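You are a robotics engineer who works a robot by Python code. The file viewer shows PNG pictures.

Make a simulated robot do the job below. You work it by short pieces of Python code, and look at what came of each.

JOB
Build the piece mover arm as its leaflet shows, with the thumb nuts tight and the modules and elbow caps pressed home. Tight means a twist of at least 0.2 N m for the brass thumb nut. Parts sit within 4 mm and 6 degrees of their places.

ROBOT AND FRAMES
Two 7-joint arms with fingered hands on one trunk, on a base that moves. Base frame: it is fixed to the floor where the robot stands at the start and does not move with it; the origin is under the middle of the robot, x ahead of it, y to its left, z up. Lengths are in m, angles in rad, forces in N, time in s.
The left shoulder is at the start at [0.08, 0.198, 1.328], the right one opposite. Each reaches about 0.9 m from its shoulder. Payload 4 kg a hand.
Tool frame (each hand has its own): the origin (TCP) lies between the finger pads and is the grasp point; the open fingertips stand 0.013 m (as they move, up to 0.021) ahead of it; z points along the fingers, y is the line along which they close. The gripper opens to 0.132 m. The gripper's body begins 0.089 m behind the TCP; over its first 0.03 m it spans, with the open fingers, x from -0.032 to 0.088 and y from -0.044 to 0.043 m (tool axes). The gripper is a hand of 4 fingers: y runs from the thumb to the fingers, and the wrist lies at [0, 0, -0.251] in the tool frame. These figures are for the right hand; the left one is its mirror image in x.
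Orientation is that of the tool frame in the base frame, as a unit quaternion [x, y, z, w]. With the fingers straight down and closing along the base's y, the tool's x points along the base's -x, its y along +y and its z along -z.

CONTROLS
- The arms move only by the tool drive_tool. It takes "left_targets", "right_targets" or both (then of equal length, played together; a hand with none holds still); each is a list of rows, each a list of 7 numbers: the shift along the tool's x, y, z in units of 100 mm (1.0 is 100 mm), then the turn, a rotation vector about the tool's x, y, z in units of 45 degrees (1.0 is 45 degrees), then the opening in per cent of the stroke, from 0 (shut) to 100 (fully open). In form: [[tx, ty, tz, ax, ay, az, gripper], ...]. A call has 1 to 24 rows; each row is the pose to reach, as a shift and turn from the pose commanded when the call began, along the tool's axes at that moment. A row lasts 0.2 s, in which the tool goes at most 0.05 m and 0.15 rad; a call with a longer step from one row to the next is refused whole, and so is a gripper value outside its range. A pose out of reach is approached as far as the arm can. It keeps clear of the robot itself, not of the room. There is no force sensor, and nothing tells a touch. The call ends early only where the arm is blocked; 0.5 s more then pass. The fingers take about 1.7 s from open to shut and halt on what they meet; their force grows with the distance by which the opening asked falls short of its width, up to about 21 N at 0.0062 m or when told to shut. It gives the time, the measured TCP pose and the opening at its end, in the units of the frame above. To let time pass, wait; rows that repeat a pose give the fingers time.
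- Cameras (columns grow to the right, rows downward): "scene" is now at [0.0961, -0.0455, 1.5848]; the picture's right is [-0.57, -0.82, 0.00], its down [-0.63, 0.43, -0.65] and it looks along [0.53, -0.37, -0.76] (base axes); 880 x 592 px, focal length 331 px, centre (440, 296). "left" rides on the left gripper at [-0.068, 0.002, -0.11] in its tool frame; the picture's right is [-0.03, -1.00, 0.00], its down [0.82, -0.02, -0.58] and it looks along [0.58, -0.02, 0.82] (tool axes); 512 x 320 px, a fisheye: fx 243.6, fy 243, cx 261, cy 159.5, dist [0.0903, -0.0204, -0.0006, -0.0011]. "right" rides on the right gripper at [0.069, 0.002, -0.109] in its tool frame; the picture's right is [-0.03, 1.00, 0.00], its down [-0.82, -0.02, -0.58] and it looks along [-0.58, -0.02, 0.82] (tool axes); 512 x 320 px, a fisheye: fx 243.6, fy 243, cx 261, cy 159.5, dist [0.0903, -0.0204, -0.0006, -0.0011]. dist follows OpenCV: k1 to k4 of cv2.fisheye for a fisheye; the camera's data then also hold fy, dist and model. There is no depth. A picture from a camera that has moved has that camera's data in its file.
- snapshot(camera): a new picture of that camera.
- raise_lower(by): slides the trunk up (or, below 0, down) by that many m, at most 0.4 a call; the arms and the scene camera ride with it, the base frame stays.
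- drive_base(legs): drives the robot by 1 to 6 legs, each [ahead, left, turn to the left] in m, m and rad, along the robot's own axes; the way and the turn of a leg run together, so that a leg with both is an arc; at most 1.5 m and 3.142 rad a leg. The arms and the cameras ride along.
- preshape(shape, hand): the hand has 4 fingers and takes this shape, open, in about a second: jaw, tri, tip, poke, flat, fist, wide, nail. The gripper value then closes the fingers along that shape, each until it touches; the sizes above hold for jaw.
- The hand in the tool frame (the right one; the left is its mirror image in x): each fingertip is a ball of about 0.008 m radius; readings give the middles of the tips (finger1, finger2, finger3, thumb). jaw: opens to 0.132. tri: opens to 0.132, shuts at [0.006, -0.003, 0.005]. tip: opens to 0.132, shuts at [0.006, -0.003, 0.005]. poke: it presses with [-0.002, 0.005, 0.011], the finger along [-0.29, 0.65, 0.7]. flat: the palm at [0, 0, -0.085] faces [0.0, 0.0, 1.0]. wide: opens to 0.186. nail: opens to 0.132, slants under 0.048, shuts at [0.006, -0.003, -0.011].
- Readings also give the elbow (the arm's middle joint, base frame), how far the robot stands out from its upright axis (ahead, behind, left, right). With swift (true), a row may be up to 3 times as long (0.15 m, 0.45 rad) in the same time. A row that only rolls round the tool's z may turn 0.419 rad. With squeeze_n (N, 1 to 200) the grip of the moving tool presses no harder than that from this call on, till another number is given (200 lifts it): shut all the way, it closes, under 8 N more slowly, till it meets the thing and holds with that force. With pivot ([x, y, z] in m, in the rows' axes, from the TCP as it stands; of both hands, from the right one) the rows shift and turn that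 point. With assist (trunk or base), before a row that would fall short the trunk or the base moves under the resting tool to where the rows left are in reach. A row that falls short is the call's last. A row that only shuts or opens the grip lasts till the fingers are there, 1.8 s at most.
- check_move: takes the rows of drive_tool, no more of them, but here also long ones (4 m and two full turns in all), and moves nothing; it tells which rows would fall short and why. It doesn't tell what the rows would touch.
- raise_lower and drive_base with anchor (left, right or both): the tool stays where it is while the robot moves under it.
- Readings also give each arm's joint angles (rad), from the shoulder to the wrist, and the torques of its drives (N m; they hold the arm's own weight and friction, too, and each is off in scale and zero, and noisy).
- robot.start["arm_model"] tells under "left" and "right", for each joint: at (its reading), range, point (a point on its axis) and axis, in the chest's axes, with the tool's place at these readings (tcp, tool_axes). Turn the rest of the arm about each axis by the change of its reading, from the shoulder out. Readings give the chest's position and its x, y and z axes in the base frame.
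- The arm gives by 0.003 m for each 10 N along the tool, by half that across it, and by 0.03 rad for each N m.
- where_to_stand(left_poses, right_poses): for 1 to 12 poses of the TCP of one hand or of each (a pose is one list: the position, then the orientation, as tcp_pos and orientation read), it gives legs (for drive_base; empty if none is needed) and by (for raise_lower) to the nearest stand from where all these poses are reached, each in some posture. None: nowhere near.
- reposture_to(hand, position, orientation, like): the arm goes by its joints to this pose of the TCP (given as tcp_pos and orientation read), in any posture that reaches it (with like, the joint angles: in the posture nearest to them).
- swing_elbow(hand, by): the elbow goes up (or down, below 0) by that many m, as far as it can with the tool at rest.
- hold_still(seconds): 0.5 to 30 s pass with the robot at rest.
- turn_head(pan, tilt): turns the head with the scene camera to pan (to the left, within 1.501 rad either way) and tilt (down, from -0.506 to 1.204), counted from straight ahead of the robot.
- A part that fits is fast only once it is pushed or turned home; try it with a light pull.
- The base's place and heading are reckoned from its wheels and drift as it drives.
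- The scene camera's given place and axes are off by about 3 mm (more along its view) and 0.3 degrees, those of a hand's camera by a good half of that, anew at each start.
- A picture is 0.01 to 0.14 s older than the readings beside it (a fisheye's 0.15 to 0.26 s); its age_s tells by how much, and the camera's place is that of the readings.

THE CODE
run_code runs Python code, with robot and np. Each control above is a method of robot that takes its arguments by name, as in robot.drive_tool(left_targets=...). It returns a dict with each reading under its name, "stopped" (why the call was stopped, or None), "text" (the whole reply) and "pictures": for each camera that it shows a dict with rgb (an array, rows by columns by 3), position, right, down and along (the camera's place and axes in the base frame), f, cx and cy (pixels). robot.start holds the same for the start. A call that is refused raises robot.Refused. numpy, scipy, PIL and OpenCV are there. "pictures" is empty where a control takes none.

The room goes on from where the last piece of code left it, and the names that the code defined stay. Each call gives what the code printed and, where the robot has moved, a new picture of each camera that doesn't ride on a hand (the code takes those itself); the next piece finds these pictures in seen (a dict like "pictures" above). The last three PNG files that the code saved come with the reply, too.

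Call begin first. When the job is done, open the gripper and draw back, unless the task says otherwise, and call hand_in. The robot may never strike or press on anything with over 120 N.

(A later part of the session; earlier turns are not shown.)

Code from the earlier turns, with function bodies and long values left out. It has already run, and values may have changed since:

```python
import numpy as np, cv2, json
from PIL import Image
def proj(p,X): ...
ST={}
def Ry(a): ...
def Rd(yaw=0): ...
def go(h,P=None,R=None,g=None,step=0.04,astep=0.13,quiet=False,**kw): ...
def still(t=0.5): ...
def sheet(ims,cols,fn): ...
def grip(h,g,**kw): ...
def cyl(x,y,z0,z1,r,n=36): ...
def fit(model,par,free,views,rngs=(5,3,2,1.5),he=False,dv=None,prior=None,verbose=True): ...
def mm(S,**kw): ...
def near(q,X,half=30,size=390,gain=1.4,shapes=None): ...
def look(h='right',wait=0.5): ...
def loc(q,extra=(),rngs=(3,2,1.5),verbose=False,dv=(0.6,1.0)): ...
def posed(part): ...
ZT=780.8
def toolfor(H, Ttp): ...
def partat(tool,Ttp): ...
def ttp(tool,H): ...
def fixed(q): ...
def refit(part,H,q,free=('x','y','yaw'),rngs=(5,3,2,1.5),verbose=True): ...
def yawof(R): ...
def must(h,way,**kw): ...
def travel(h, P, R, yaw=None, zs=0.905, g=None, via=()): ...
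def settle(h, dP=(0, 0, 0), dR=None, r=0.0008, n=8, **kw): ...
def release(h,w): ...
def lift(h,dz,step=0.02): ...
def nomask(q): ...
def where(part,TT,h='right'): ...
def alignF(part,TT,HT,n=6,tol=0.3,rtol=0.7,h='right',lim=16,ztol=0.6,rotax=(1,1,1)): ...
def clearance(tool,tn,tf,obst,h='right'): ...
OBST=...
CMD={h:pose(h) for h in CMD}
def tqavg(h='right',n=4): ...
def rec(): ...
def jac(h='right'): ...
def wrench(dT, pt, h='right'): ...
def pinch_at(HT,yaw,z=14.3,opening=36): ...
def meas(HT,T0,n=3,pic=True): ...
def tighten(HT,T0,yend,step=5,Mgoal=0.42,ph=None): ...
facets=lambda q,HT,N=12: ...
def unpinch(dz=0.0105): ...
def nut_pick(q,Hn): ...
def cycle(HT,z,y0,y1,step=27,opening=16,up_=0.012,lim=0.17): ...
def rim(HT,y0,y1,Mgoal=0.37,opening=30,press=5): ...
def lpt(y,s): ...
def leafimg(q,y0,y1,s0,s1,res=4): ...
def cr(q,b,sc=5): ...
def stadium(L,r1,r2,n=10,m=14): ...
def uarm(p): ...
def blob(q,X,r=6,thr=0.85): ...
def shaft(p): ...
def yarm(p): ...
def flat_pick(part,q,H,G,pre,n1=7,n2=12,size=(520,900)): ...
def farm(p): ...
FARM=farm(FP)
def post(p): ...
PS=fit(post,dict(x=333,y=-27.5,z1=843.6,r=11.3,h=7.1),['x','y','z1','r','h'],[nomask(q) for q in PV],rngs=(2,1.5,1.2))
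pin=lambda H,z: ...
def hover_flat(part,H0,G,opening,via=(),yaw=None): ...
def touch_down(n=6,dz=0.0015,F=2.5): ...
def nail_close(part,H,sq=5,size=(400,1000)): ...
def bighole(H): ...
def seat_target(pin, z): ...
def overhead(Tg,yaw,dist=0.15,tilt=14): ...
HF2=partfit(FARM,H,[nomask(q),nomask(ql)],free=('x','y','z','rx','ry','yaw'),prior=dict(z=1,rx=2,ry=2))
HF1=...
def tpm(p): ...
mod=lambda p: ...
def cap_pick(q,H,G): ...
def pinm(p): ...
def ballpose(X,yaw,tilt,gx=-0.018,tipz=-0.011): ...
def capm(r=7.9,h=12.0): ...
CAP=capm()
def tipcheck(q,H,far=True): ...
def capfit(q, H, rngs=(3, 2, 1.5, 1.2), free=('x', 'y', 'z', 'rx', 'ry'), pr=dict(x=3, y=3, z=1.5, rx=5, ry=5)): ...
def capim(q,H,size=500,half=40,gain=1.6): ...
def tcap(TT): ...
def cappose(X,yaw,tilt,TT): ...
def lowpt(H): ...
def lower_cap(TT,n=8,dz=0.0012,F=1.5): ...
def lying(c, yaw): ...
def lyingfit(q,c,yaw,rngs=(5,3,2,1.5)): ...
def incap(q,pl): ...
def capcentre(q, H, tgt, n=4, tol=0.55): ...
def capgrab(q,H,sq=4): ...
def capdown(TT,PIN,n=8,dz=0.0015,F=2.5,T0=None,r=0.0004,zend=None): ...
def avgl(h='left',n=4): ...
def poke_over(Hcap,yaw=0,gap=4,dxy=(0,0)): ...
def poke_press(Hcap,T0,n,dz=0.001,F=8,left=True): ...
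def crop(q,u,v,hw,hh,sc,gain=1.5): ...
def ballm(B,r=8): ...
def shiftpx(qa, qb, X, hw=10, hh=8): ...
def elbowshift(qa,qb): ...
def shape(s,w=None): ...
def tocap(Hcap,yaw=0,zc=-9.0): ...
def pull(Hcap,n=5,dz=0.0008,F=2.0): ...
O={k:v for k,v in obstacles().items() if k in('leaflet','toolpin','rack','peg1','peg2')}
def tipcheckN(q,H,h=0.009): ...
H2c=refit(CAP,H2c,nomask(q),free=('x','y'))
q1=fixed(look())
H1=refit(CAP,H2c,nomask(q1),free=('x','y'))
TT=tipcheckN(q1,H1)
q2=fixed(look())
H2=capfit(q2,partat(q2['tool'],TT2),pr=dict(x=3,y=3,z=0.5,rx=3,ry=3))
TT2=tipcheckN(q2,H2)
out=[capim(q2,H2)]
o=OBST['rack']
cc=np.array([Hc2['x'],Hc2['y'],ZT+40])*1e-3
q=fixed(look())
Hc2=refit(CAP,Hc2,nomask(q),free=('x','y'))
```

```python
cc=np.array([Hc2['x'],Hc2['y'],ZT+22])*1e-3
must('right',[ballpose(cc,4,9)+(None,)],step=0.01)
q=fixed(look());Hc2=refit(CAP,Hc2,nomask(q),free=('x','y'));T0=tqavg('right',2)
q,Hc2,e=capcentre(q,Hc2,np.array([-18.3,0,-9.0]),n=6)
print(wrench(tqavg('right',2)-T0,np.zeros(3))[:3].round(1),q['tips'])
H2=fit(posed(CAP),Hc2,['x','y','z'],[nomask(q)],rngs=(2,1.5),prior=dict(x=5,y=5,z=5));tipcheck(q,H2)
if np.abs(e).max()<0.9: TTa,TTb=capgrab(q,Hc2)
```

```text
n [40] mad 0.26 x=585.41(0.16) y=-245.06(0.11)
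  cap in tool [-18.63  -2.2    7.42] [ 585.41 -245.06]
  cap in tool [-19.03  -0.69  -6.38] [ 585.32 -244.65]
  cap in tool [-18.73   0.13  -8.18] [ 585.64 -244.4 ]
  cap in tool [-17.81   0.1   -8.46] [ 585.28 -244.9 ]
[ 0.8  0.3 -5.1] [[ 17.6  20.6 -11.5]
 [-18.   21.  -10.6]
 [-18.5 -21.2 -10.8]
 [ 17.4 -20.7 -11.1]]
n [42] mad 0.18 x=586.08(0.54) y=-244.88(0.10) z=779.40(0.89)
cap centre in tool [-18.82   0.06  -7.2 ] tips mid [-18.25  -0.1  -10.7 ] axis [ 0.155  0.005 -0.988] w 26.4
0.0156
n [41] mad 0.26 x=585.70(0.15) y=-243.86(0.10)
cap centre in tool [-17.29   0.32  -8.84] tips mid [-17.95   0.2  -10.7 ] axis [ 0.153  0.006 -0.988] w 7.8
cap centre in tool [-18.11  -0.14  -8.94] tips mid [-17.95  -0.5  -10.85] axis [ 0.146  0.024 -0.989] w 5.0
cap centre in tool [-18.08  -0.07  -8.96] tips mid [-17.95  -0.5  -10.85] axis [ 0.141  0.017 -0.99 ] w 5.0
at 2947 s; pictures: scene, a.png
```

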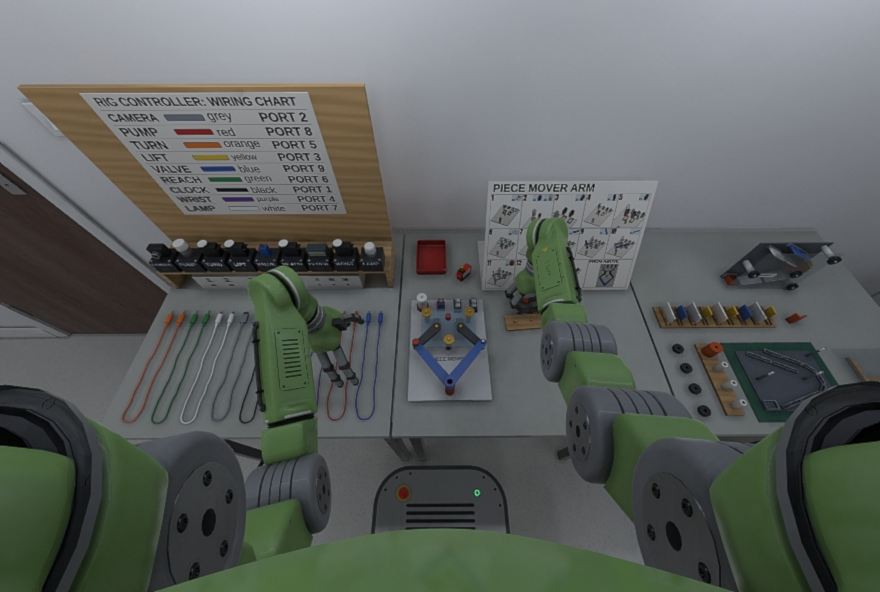

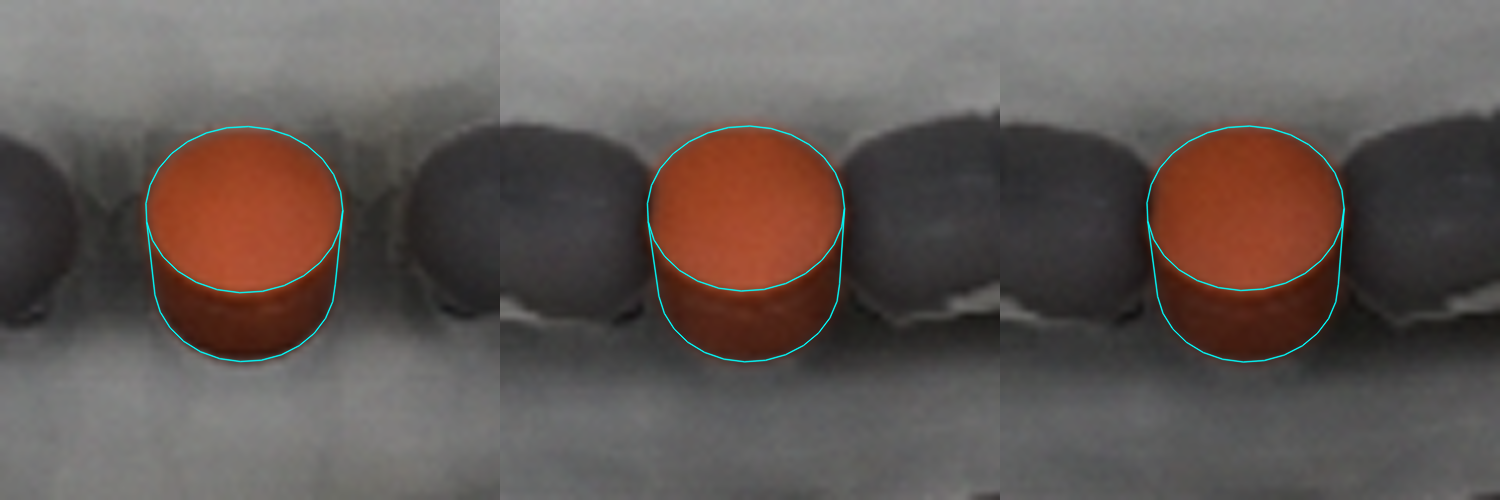

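```python
TTc=TTb;PINR=dict(x=428.85,y=-106.4,z0=858.7,z1=866.7)
R=CMD['right'][1];P=CMD['right'][0]
must('right',[(np.r_[P[:2],0.82],R,None),(np.array([0.52,-0.22,0.86]),R,None),(np.array([0.46,-0.2,0.90]),R,None)],step=0.018)
q=fixed(look());H=capfit(q,partat(q['tool'],TTc),pr=dict(x=3,y=3,z=0.5,rx=3,ry=3));T2=tipcheck(q,H)
assert np.linalg.norm(tcap(T2)-tcap(TTc))<0.001
HT=dict(x=PINR['x'],y=PINR['y'],z=PINR['z1']+20,rx=0,ry=0,yaw=-4)
Pt,Rt=toolfor(HT,TTc);print(yawof(Rt))
must('right',[(np.r_[Pt[:2],0.90],Rt,None)],step=0.018)
must('right',[(Pt,Rt,None)],step=0.008)
q,H=where(CAP,TTc);H=capfit(q,H,pr=dict(x=3,y=3,z=0.3,rx=3,ry=3));T2=tipcheck(q,H);print(H,q['n'],q['mad'])
ql=loc(avgl(n=2),posed(CAP)(H));print(ql['n'],ql['mad'])
sh=posed(CAP)(H)+pinm(PINR)+posed(FARM)(HF2)
X=np.array([PINR['x'],PINR['y'],870])*1e-3
sheet([near(q,X,half=45,size=750,shapes=sh).rotate(180),near(ql,X,half=20,size=750,shapes=sh).rotate(180)],2,'a.png')
sheet([near(q,X,half=45,size=750).rotate(180),near(ql,X,half=20,size=750).rotate(180)],2,'b.png')
```

```text
cap centre in tool [-18.11  -0.12  -8.85] tips mid [-17.95  -0.5  -10.85] axis [ 0.148  0.017 -0.989] w 5.0
-0.05883810294061174
cap centre in tool [-18.1   -0.04  -8.91] tips mid [-17.95  -0.5  -10.85] axis [ 0.152  0.008 -0.988] w 5.0
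{'x': np.float64(429.1132901246686), 'y': np.float64(-104.97136040573768), 'z': np.float64(888.5390901807058), 'rx': np.float64(0.8488223176198324), 'ry': np.float64(-0.629460976335546), 'yaw': np.float64(-3.698431624197851)} 70 0.16147638123193336
111 0.34051132566096437
at 2955 s; pictures: scene, a.png, b.png
```

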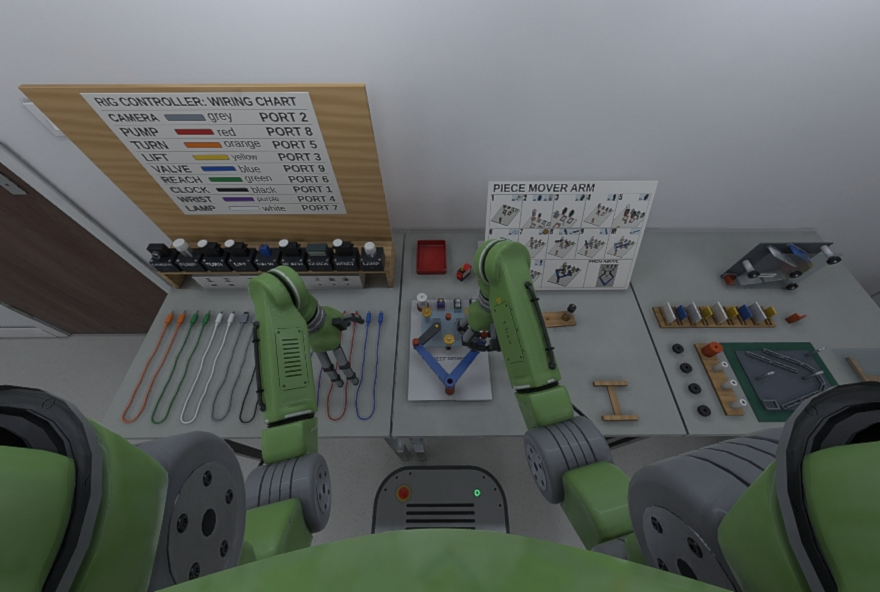

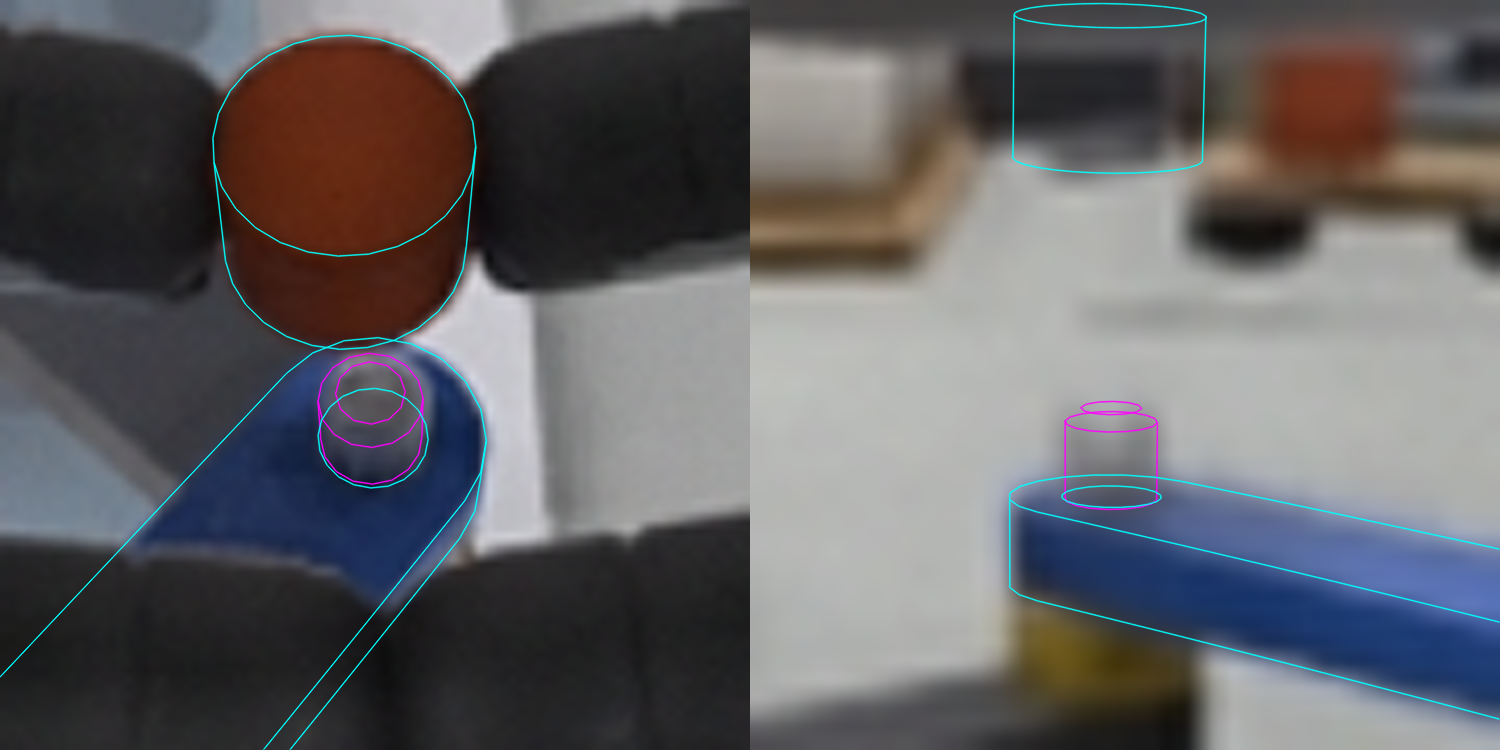

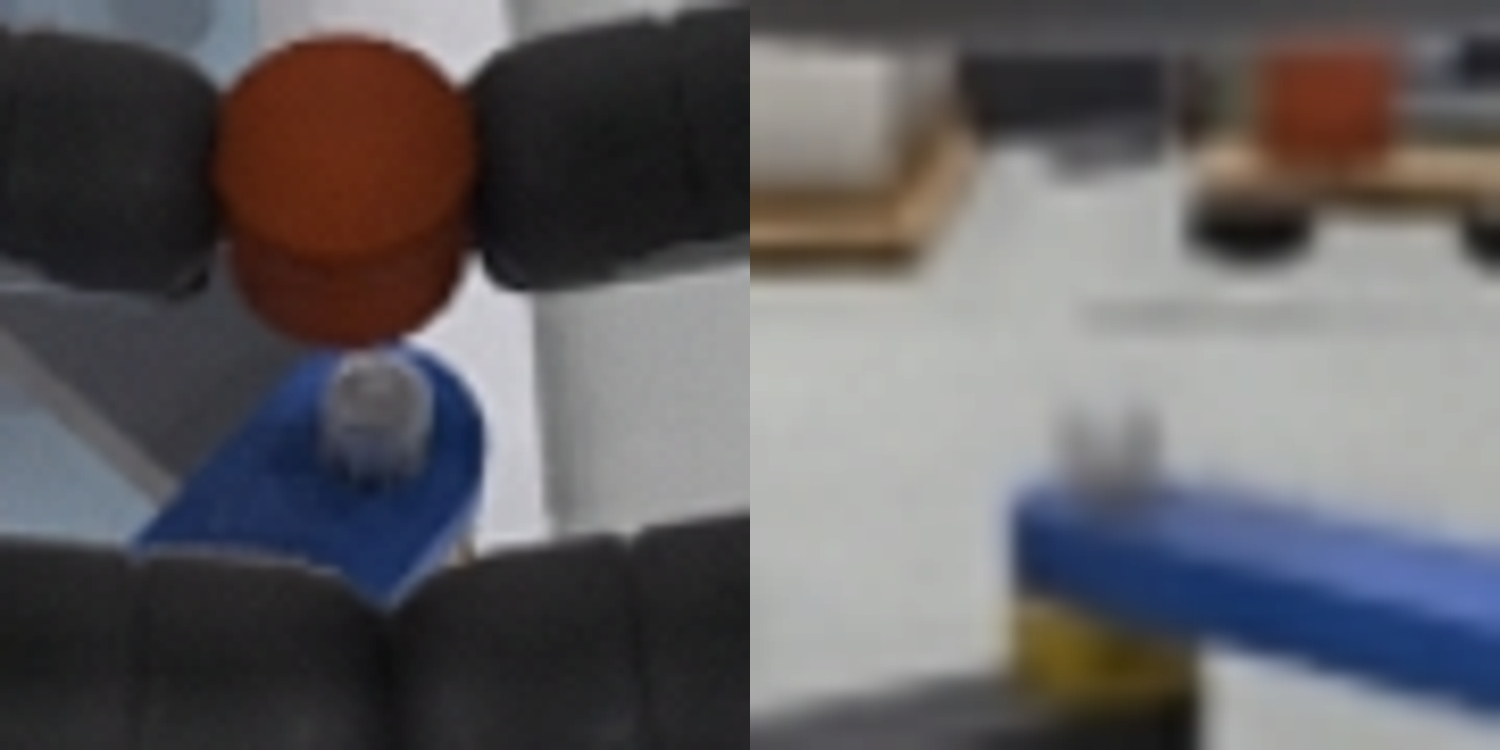

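```python
PINR=dict(x=429.0,y=-106.85,z0=858.7,z1=866.7)
HT=dict(x=PINR['x'],y=PINR['y'],z=870.0,rx=0,ry=0,yaw=-4)
go('right',CMD['right'][0]+[0,-0.0015,-0.0175],step=0.005,quiet=True)
q,H=alignF(CAP,TTc,HT,n=6,tol=0.35,rotax=(1,1,0),rtol=1.2,ztol=1.0)
if np.hypot(H['x']-PINR['x'],H['y']-PINR['y'])<0.8:
    q,H,T0=capdown(TTc,PINR,n=8,F=2.0)
ql=loc(look('left',0),posed(CAP)(H))
sh=posed(CAP)(H)+pinm(PINR)+posed(FARM)(HF2)
X=np.array([PINR['x'],PINR['y'],865])*1e-3
sheet([near(q,X,half=50,size=750,shapes=sh,gain=1.8).rotate(180),near(ql,X,half=25,size=750,shapes=sh).rotate(180)],2,'a.png')
```

```text
e [-0.35 -0.25 -0.98] rot [-0.32 -0.02 -0.  ] n 74 mad 0.20
cap [ 0.2  0.7 11.3  0.8  0.3] lag [0.4 1.5 2.3] F [-1.4 -0.6  0.8] inhand [-18.   -0.   -8.9]
cap [-0.2  0.7  9.9  0.   0.5] lag [0.2 1.7 2.4] F [-0.8 -0.4  0.6] inhand [-18.   -0.1  -8.9]
cap [0.1 0.4 8.4 0.4 0.6] lag [0.5 1.4 2.4] F [-1.1 -0.5  1. ] inhand [-18.   -0.1  -8.9]
cap [ 0.5  0.4  6.4 -0.2  0.6] lag [0.8 1.5 1.9] F [-0.6 -0.5  0.8] inhand [-18.   -0.1  -8.9]
cap [ 0.1  0.2  4.3 -0.3 -0.4] lag [0.  1.3 1.5] F [-0.4 -0.2  0.1] inhand [-18.2  -0.2  -8.9]
cap [ 0.4  0.6  3.2 -0.5  0.8] lag [0.8 1.8 1.7] F [-1.1 -0.3  0.8] inhand [-18.   -0.2  -8.9]
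cap [ 0.3  0.3  1.9 -0.   0.9] lag [0.6 1.4 1.9] F [-1.1 -0.6  1.6] inhand [-18.   -0.1  -8.9]
cap [-0.2  0.2  0.5 -0.2  0.2] lag [-0.1  1.3  2.1] F [-0.4 -0.2  0.8] inhand [-18.1  -0.2  -8.9]
at 2978 s; pictures: scene, a.png
```

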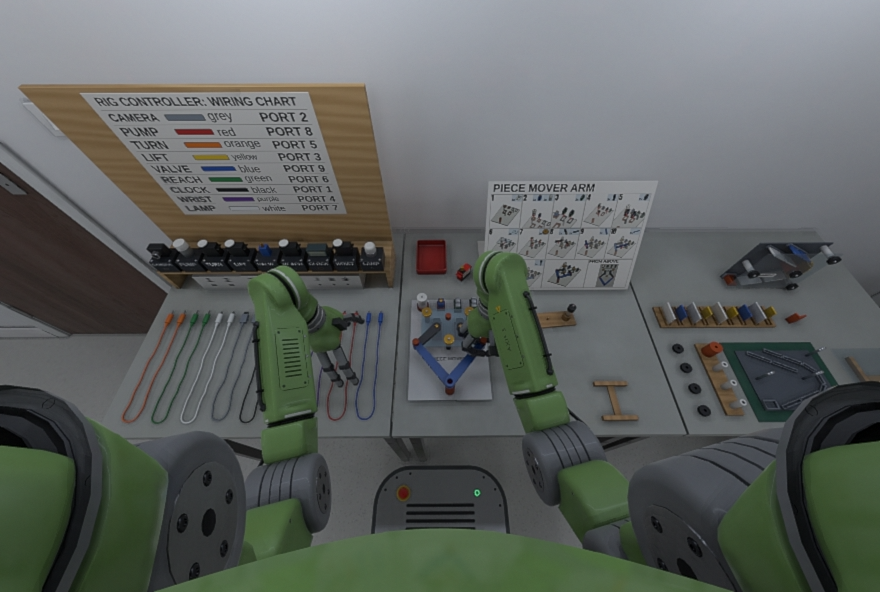

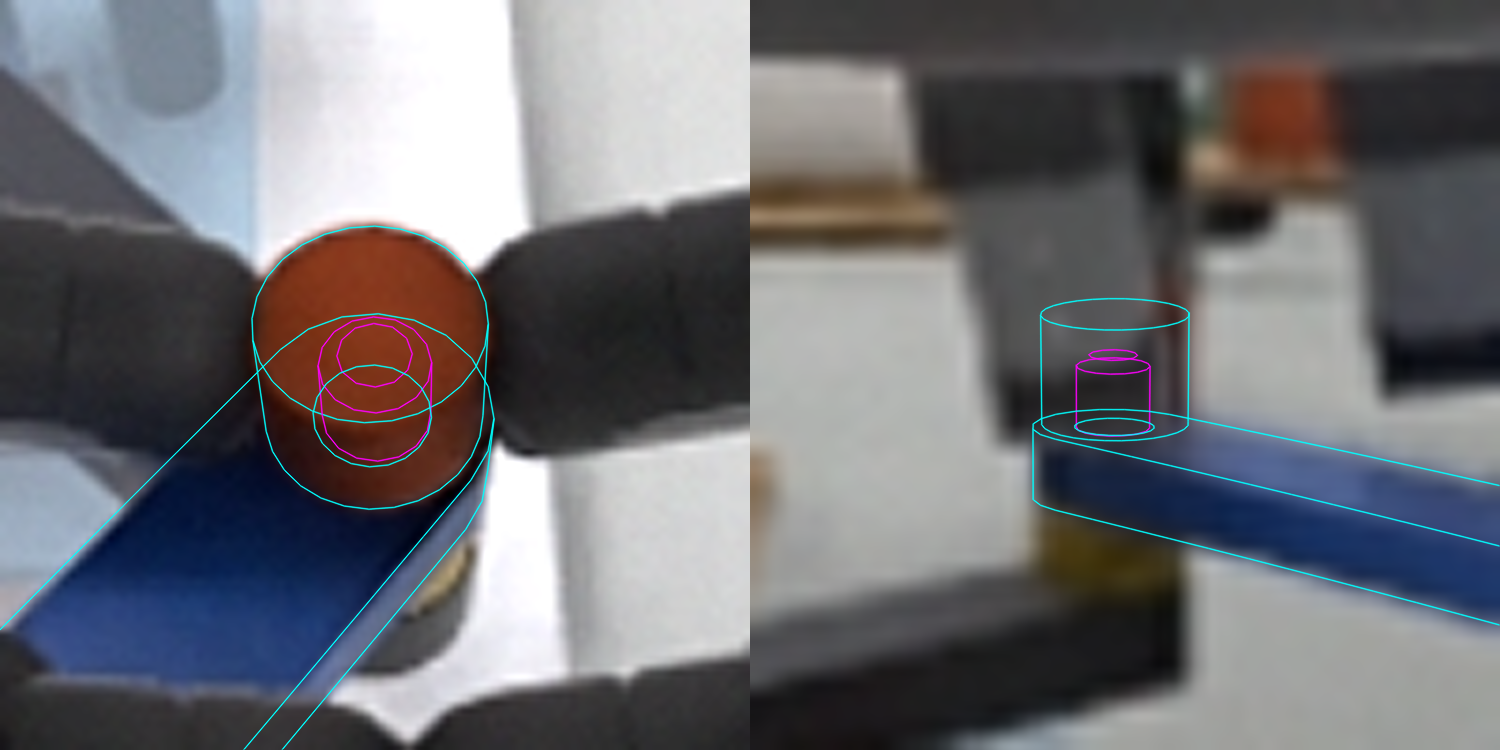

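```python
q,H,T0=capdown(TTc,PINR,n=3,dz=0.0009,F=0.7,T0=T0,zend=-1.0,r=0.0002)
def elbowshiftR(qa,qb):
    print('  forearm',shiftpx(qa,qb,[405,-88,855],8,7),'arm end',shiftpx(qa,qb,[428,-98,836],9,5),'nutF',shiftpx(qa,qb,[SPF[0],SPF[1],837],7,4),'socket',shiftpx(qa,qb,[455,12,797],10,8))
V=OBST['nutF'];V=(V[0] if isinstance(V,list) else V)['V'];SPF=V.mean(0)[:2]*1000;print(SPF)
ql0=loc(avgl(n=2),posed(CAP)(H));z0=q['tool'][0][2]
for k in range(4):
    go('right',CMD['right'][0]+[0,0,0.0012],step=0.002,quiet=True);q=loc(look(),posed(CAP)(H));H=capfit(q,partat(q['tool'],TTc),pr=dict(x=0.3,y=3,z=3,rx=1,ry=1))
    print('tool up %.1f'%((q['tool'][0][2]-z0)*1000),'inhand',(tcap(ttp(q['tool'],H))*1000).round(1),np.round([H['x'],H['y'],H['z']],1))
    if q['tool'][0][2]-z0>0.0028: break
ql=loc(avgl(n=2),posed(CAP)(H));elbowshiftR(ql0,ql)
u2,v2=proj(ql0,np.array([PINR['x'],PINR['y'],852])*1e-3)[0].astype(int)
sheet([crop(ql0,u2,v2,25,25,14),crop(ql,u2,v2,25,25,14)],2,'b.png')
```

```text
cap [ 0.1  0.7 -1.  -0.7  0.9] lag [0.4 1.9 1.5] F [-1.4 -0.7  1. ] inhand [-18.   -0.2  -8.9]
cap [ 0.8  1.  -1.5 -0.6  1.7] lag [1.3 2.2 1.6] F [-0.5  0.1 -0.2] inhand [-17.9  -0.2  -9. ]
[445.1105 -26.6956]
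tool up 1.1 inhand [-18.1  -0.1  -9. ] [ 429.5 -105.7  858.1]
tool up 2.6 inhand [-18.1  -0.1  -8.9] [ 429.2 -106.7  859.6]
tool up 3.6 inhand [-18.1  -0.1  -8.9] [ 429.9 -106.4  860.7]
  forearm [-0.   -0.33  0.8 ] arm end [-0.    0.17  1.  ] nutF [ 0.43 -0.    0.99] socket [-0. -0.  1.]
at 2988 s; pictures: scene, b.png
```

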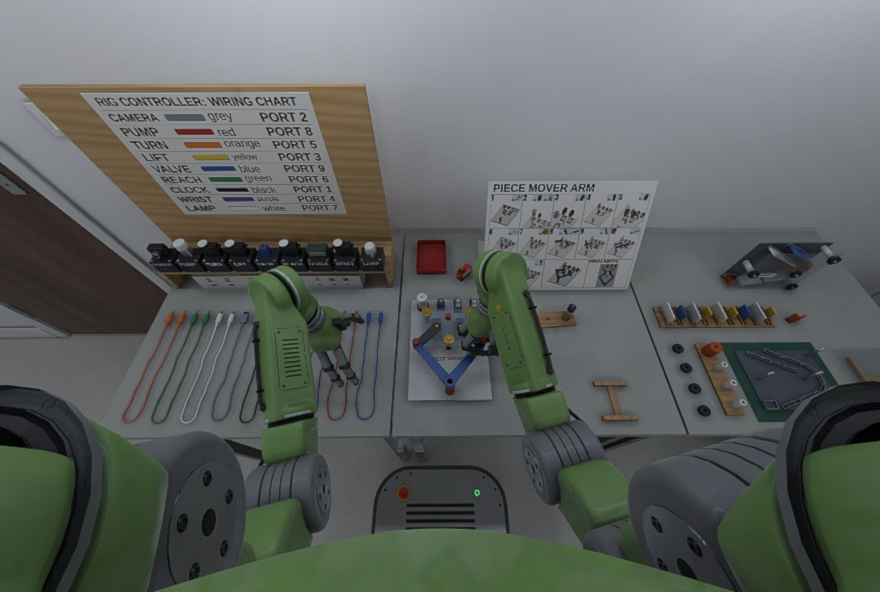

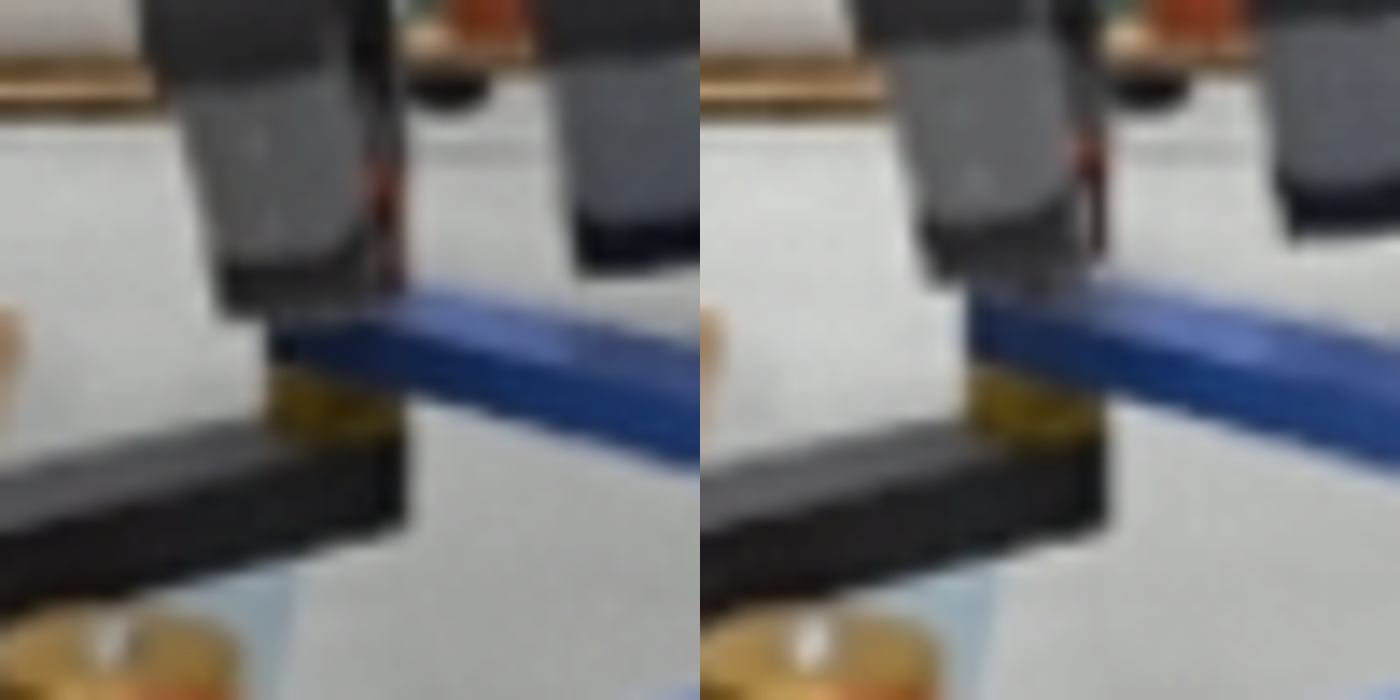

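```python
settle('right',[-0.0003,-0.0005,-0.0015],r=0.0003)
q,H,T0=capdown(TTc,PINR,n=6,dz=0.001,F=1.5,zend=-2.5,r=0.0002)
release('right',30);lift('right',0.02,step=0.005)
q=loc(look(),posed(CAP)(H))
must('right',[(np.array([0.42,-0.11,0.93]),Rd(0),None)],step=0.02)
shape('poke');still(1.0)
qR0=loc(avgl(),posed(CAP)(H));q2=loc(look(),posed(CAP)(H))
HCR=capfit([q,q2,qR0],H,pr=dict(x=3,y=3,z=3,rx=1.5,ry=1.5));print(HCR)
X=np.array([PINR['x'],PINR['y'],862])*1e-3;sh=posed(CAP)(HCR)+posed(FARM)(HF2)
sheet([near(q,X,half=45,size=750,shapes=sh,gain=1.6).rotate(180),near(qR0,X,half=20,size=750,shapes=sh).rotate(180)],2,'a.png')
```

```text
cap [-0.4  0.3  0.4 -1.3  0. ] lag [-0.2  1.9  2.6] F [-0.7 -0.2  0. ] inhand [-18.3  -0.1  -9. ]
cap [-0.7  0.1 -1.  -0.4  0.1] lag [-0.7  1.6  2.2] F [-1.2 -0.4  0.1] inhand [-18.5  -0.1  -9. ]
cap [ 0.2  0.7 -2.   0.2  1.3] lag [0.5 2.2 2. ] F [-0.6  0.4 -3.1] inhand [-18.4  -0.2  -9.1]
poke [[17.8, 9.0, -29.3], [-17.9, 9.7, -30.8], [-18.0, -8.4, -30.4], [2.4, 4.5, 5.3]]
{'x': np.float64(428.10047943076324), 'y': np.float64(-106.25535273553865), 'z': np.float64(859.0640459729664), 'rx': np.float64(0.25256625421628953), 'ry': np.float64(0.5152898969299223), 'yaw': np.float64(-3.6649010765639574)}
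at 3008 s; pictures: scene, a.png
```

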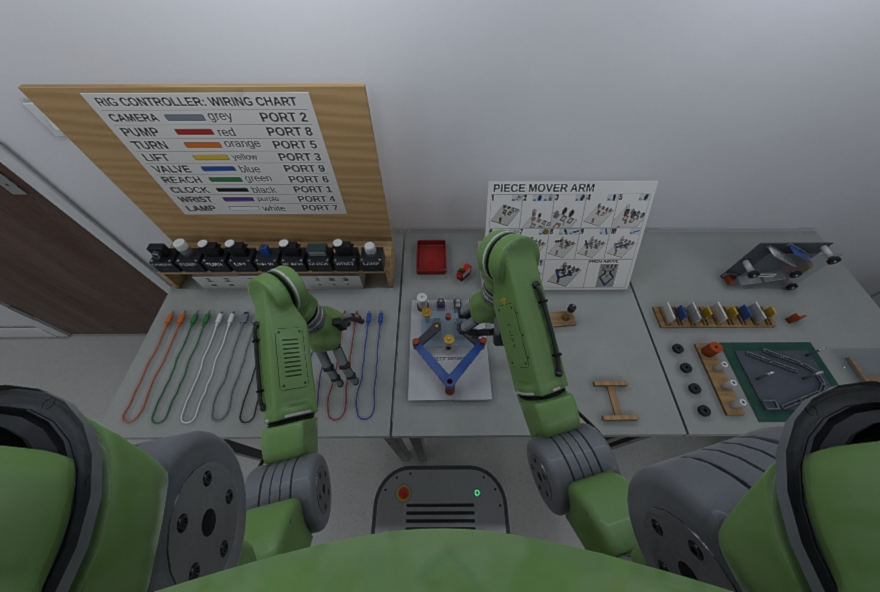

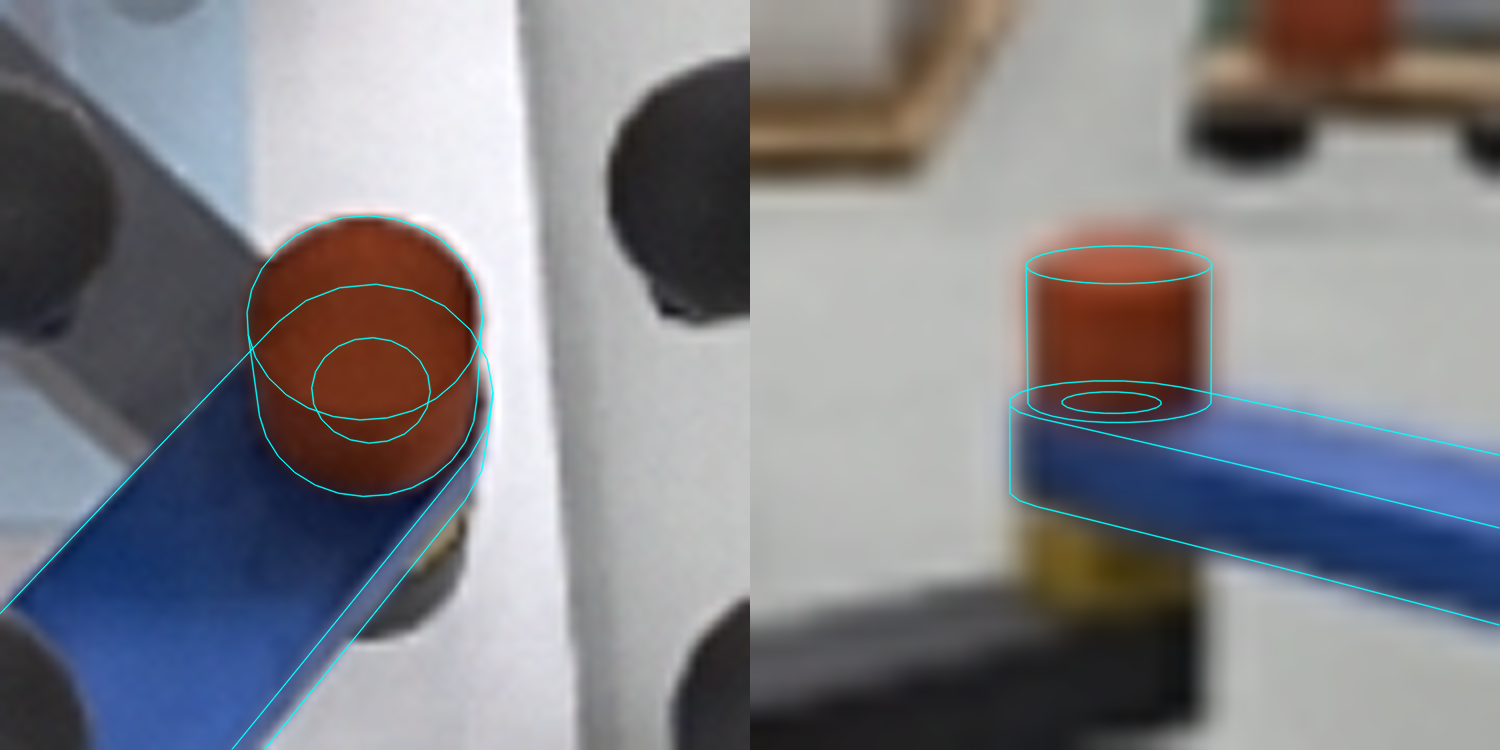

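```python
Pt=np.array([HCR['x']+0.3,HCR['y']-1.5,HCR['z']+20+7+5])*1e-3
must('right',[(np.r_[Pt[:2],0.915],Rd(0),None),(Pt+[0,0,0.004],Rd(0),None)],step=0.01)
for i in range(4):
    q=loc(look(),posed(CAP)(HCR));e=Pt-q['tool'][0];print(' e',(e*1000).round(1),q['n'],q['tips'][3])
    if np.abs(e).max()<0.0008: break
    assert np.abs(e).max()<0.009
    settle('right',e*0.8)
T0=tqavg('right',3)
for k in range(14):
    go('right',CMD['right'][0]+[-0.0002,0,-0.0013],step=0.002,quiet=True)
    qq=fixed(look());w=wrench(tqavg('right',1)-T0,np.zeros(3))[:3];ball=qq['tool'][0]*1000+qq['tool'][1]@qq['tips'][3]
    print('cmd z %.1f'%(CMD['right'][0][2]*1000),'ball-cap',np.round(ball-[HCR['x'],HCR['y'],HCR['z']+20],1),'tip',qq['tips'][3],'F',np.round(w,1))
    if w[2]<-14 or ball[2]-HCR['z']-20<-1.5 or np.hypot(ball[0]-HCR['x'],ball[1]-HCR['y'])>5: break
qR1=loc(avgl(n=2),posed(CAP)(HCR));elbowshiftR(qR0,qR1)
go('right',CMD['right'][0]+[0.001,0,0.012],step=0.002,quiet=True);lift('right',0.035)
qR2=loc(avgl(),posed(CAP)(HCR));elbowshiftR(qR0,qR2)
sheet([crop(qR0,u2,v2,25,25,10),crop(qR1,u2,v2,25,25,10),crop(qR2,u2,v2,25,25,10)],3,'a.png')
```

```text
e [-1. -2. -6.] 49 [ 0.5 -0.4  4.6]
 e [ 0.5  0.1 -1.2] 40 [ 0.5 -0.4  4.6]
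 e [ 0.3 -0.2 -1.1] 41 [ 0.5 -0.4  4.6]
 e [ 1.2 -0.5  0.3] 40 [ 0.5 -0.4  4.6]
cmd z 887.3 ball-cap [ 0.  -1.2  5. ] tip [ 0.5 -0.4  4.6] F [-0.5 -0.1  0.2]
cmd z 886.0 ball-cap [ 0.1 -2.7  4.9] tip [ 0.5 -0.4  4.6] F [ 0.   0.1 -0.1]
cmd z 884.7 ball-cap [ 0.3 -1.   4.3] tip [0.4 0.8 4.3] F [-1.2  0.3 -4. ]
cmd z 883.4 ball-cap [ 1.2 -1.4  2.7] tip [-0.1  0.   5.5] F [-0.   1.3 -5. ]
cmd z 882.1 ball-cap [ 1.  -0.3  2.7] tip [0.3 1.1 6.4] F [ 0.1  2.1 -9. ]
cmd z 880.8 ball-cap [-0.6 -2.6  3.2] tip [ 1.2 -0.3  5.3] F [-1.3  1.6 -9.8]
cmd z 879.5 ball-cap [ 0.8 -2.4  3.1] tip [-0.4 -0.1  5.2] F [  0.7   2.7 -14.3]
  forearm [4.39 1.63 0.99] arm end [-0.51  0.51  0.99] nutF [-1.14  0.14  0.94] socket [-0.41  0.41  1.  ]
  forearm [-0.33 -0.    1.  ] arm end [-0.17  0.17  1.  ] nutF [-0.14 -0.    0.98] socket [-0.    0.14  1.  ]
at 3037 s; pictures: scene, a.png
```

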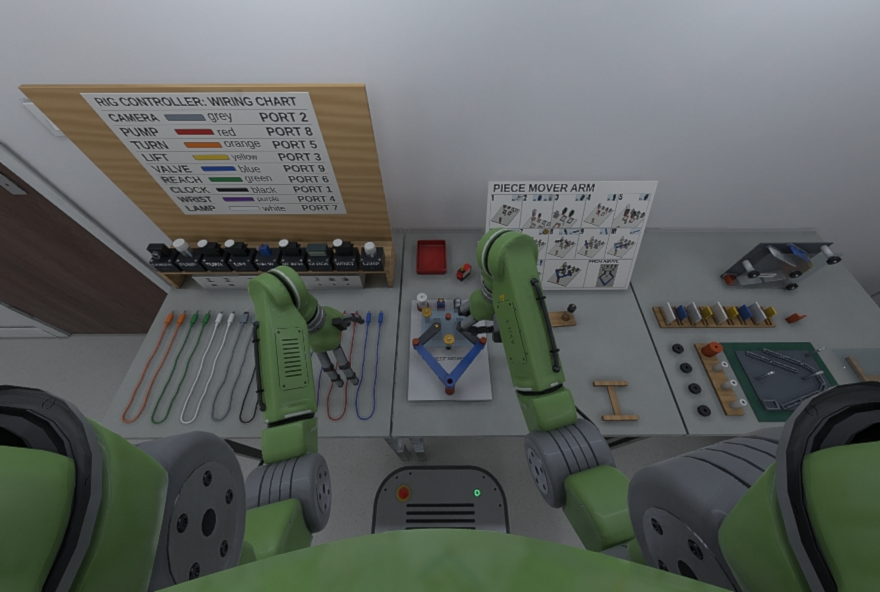

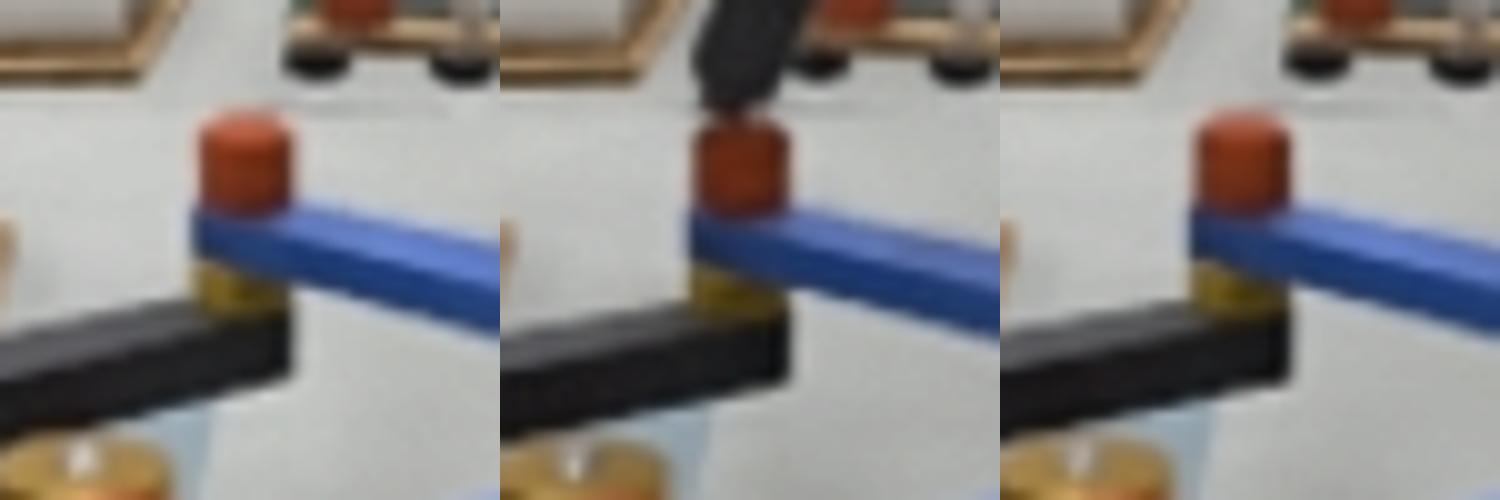

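```python
must('right',[(np.array([0.412,-0.11,0.935]),Rd(0)@Ry(5),None)],step=0.02)
shape('nail',30)
q,H=tocap(HCR)
ql0=loc(avgl(n=2),posed(CAP)(HCR))
q,H,out,k=pull(H,n=6)
ql=loc(avgl(n=2),posed(CAP)(HCR));elbowshiftR(ql0,ql)
sheet(out,2,'a.png');sheet([crop(ql0,u2,v2,25,25,14),crop(ql,u2,v2,25,25,14)],2,'b.png')
```

```text
nail [[17.9, 23.2, -11.3], [-18.5, 23.2, -11.5], [-18.4, -22.8, -10.7], [18.0, -23.8, -10.4]]
 e [ -1.   -2.1 -13.9] 72 [ 427.9 -106.6]
 e [ 0.2 -0.8 -3. ] 65 [ 428.1 -106.5]
 e [ 1.   0.4 -0.3] 65 [ 427.9 -106.4]
 e [-0.  -0.1  0. ] 65 [ 428.1 -106.4]
start [-19.4   0.6  -9.2] [ 429.3 -105.8  859. ]
tool up 0.2 F [-0.3 -0.1  0.3] inhand [-19.6   0.5  -9.1] [ 429.3 -105.6  859.1]
tool up 1.8 F [ 0.1 -0.   0.3] inhand [-19.7   0.5  -8.8] [ 429.3 -105.2  860.4]
tool up 3.1 F [-0.1 -0.2  0.6] inhand [-18.7   0.4  -9.7] [ 429.4 -105.7  862.7]
  forearm [-0.49 -2.6   0.9 ] arm end [-0.34 -2.88  0.99] nutF [-0.14  0.14  0.99] socket [ 0.14 -0.    1.  ]
at 3062 s; pictures: scene, a.png, b.png
```

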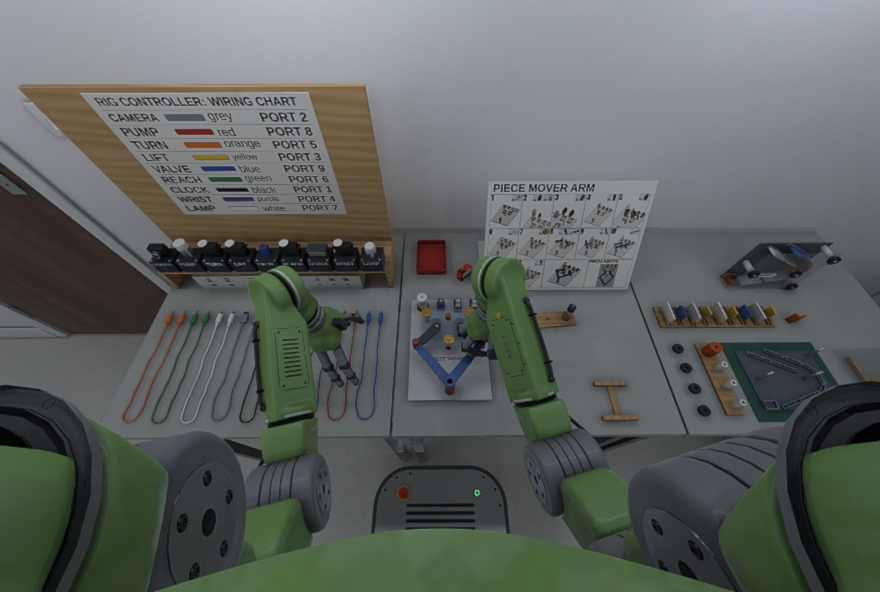

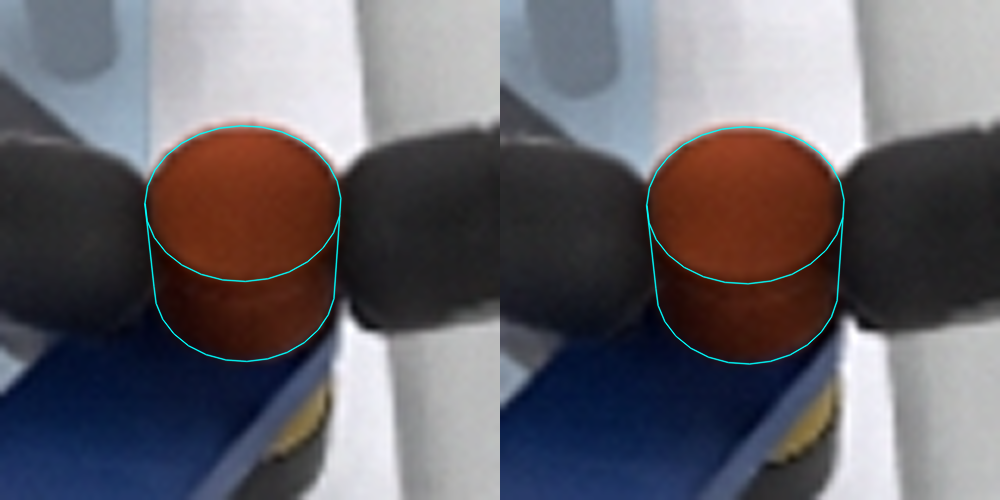

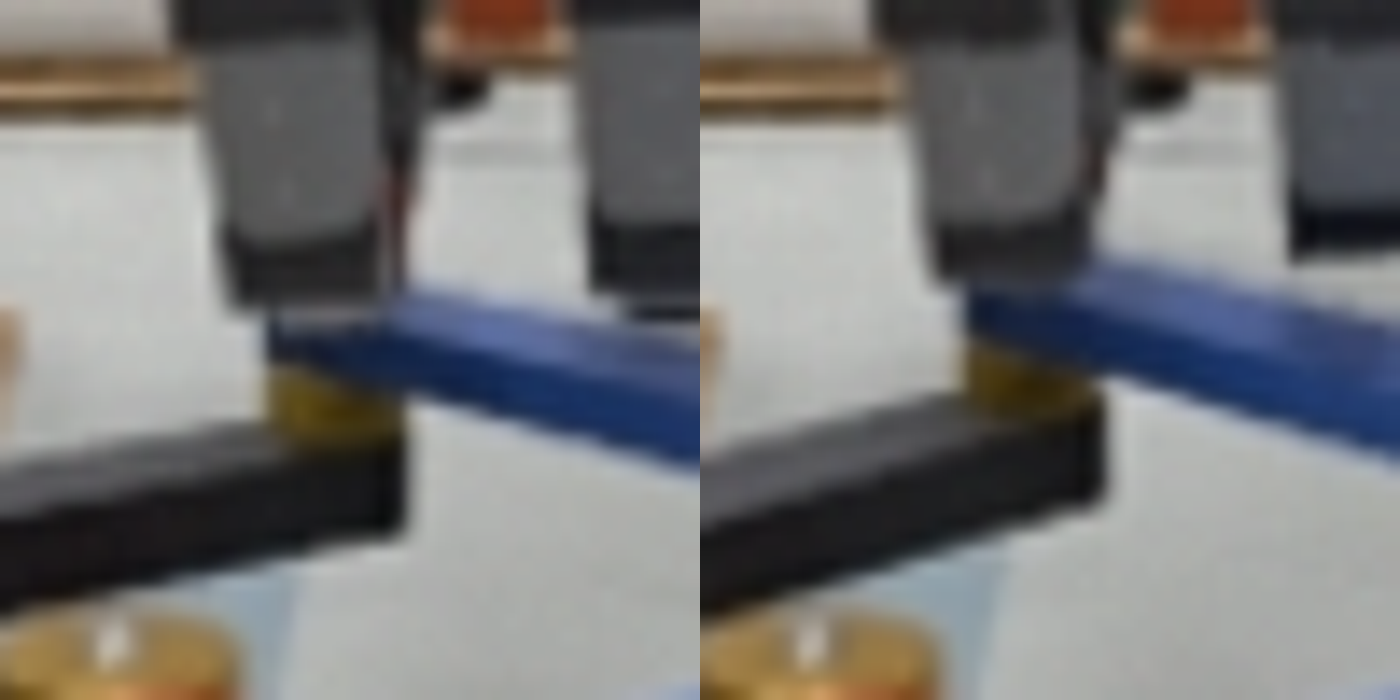

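```python
T0=tqavg('right',2)
for k in range(8):
    go('right',CMD['right'][0]+[0,0,-0.001],step=0.002,quiet=True);q=loc(look(),posed(CAP)(HCR));w=wrench(tqavg('right',1)-T0,np.zeros(3))[:3]
    H=capfit(q,H,pr=dict(x=0.3,y=3,z=3,rx=1,ry=1));print(w.round(1),np.round([H['x'],H['y'],H['z']],1))
    if w[2]<-1.5: break
release('right',30);lift('right',0.02,step=0.005);lift('right',0.05)
qR3=loc(avgl(),posed(CAP)(HCR));elbowshiftR(qR0,qR3)
shape('jaw')
Tg=np.array([PS['x'],PS['y'],852])*1e-3
P,R=overhead(Tg,0,dist=0.17,tilt=14);print(P)
travel('right',P,R,yaw=0,zs=0.93)
q=loc(look(),posed(FARM)(HF1)+posed(FARM)(HF2));print(q['position'],q['n'],q['mad'])
sh=posed(FARM)(HF1)+posed(FARM)(HF2)+[mm(cyl(PS['x'],PS['y'],PS['z1']-0.1,PS['z1'],7.13,24),draw='tf',col=(255,0,255))]
sheet([near(q,Tg,half=25,size=750,shapes=sh,gain=1.9).rotate(180),near(q,Tg,half=25,size=750,gain=1.9).rotate(180)],2,'a.png')
Image.fromarray(np.clip(q['rgb']*1.3,0,255).astype(np.uint8)).resize((1280,800),Image.BICUBIC).rotate(180).save('b.png')
```

```text
[-0.3 -0.   0.3] [ 429.5 -105.7  861. ]
[ 0.1  0.3 -0.9] [ 429.5 -105.9  859.9]
[-0.8  0.2 -0.5] [ 429.6 -105.9  859.1]
[-0.5  0.2 -1.9] [ 429.7 -106.2  859.1]
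  forearm [-0.81 -0.    1.  ] arm end [-1.01 -0.    1.  ] nutF [-0. -0.  1.] socket [-0.    0.14  1.  ]
jaw [[17.6, 71.7, 6.0], [-18.2, 71.7, 6.2], [-18.5, -72.3, 6.0], [19.3, -74.0, 6.4]]
[ 0.3728 -0.0299  0.8988]
[ 0.3366 -0.027   1.0191] 118 0.1490273489943077
at 3079 s; pictures: scene, a.png, b.png
```

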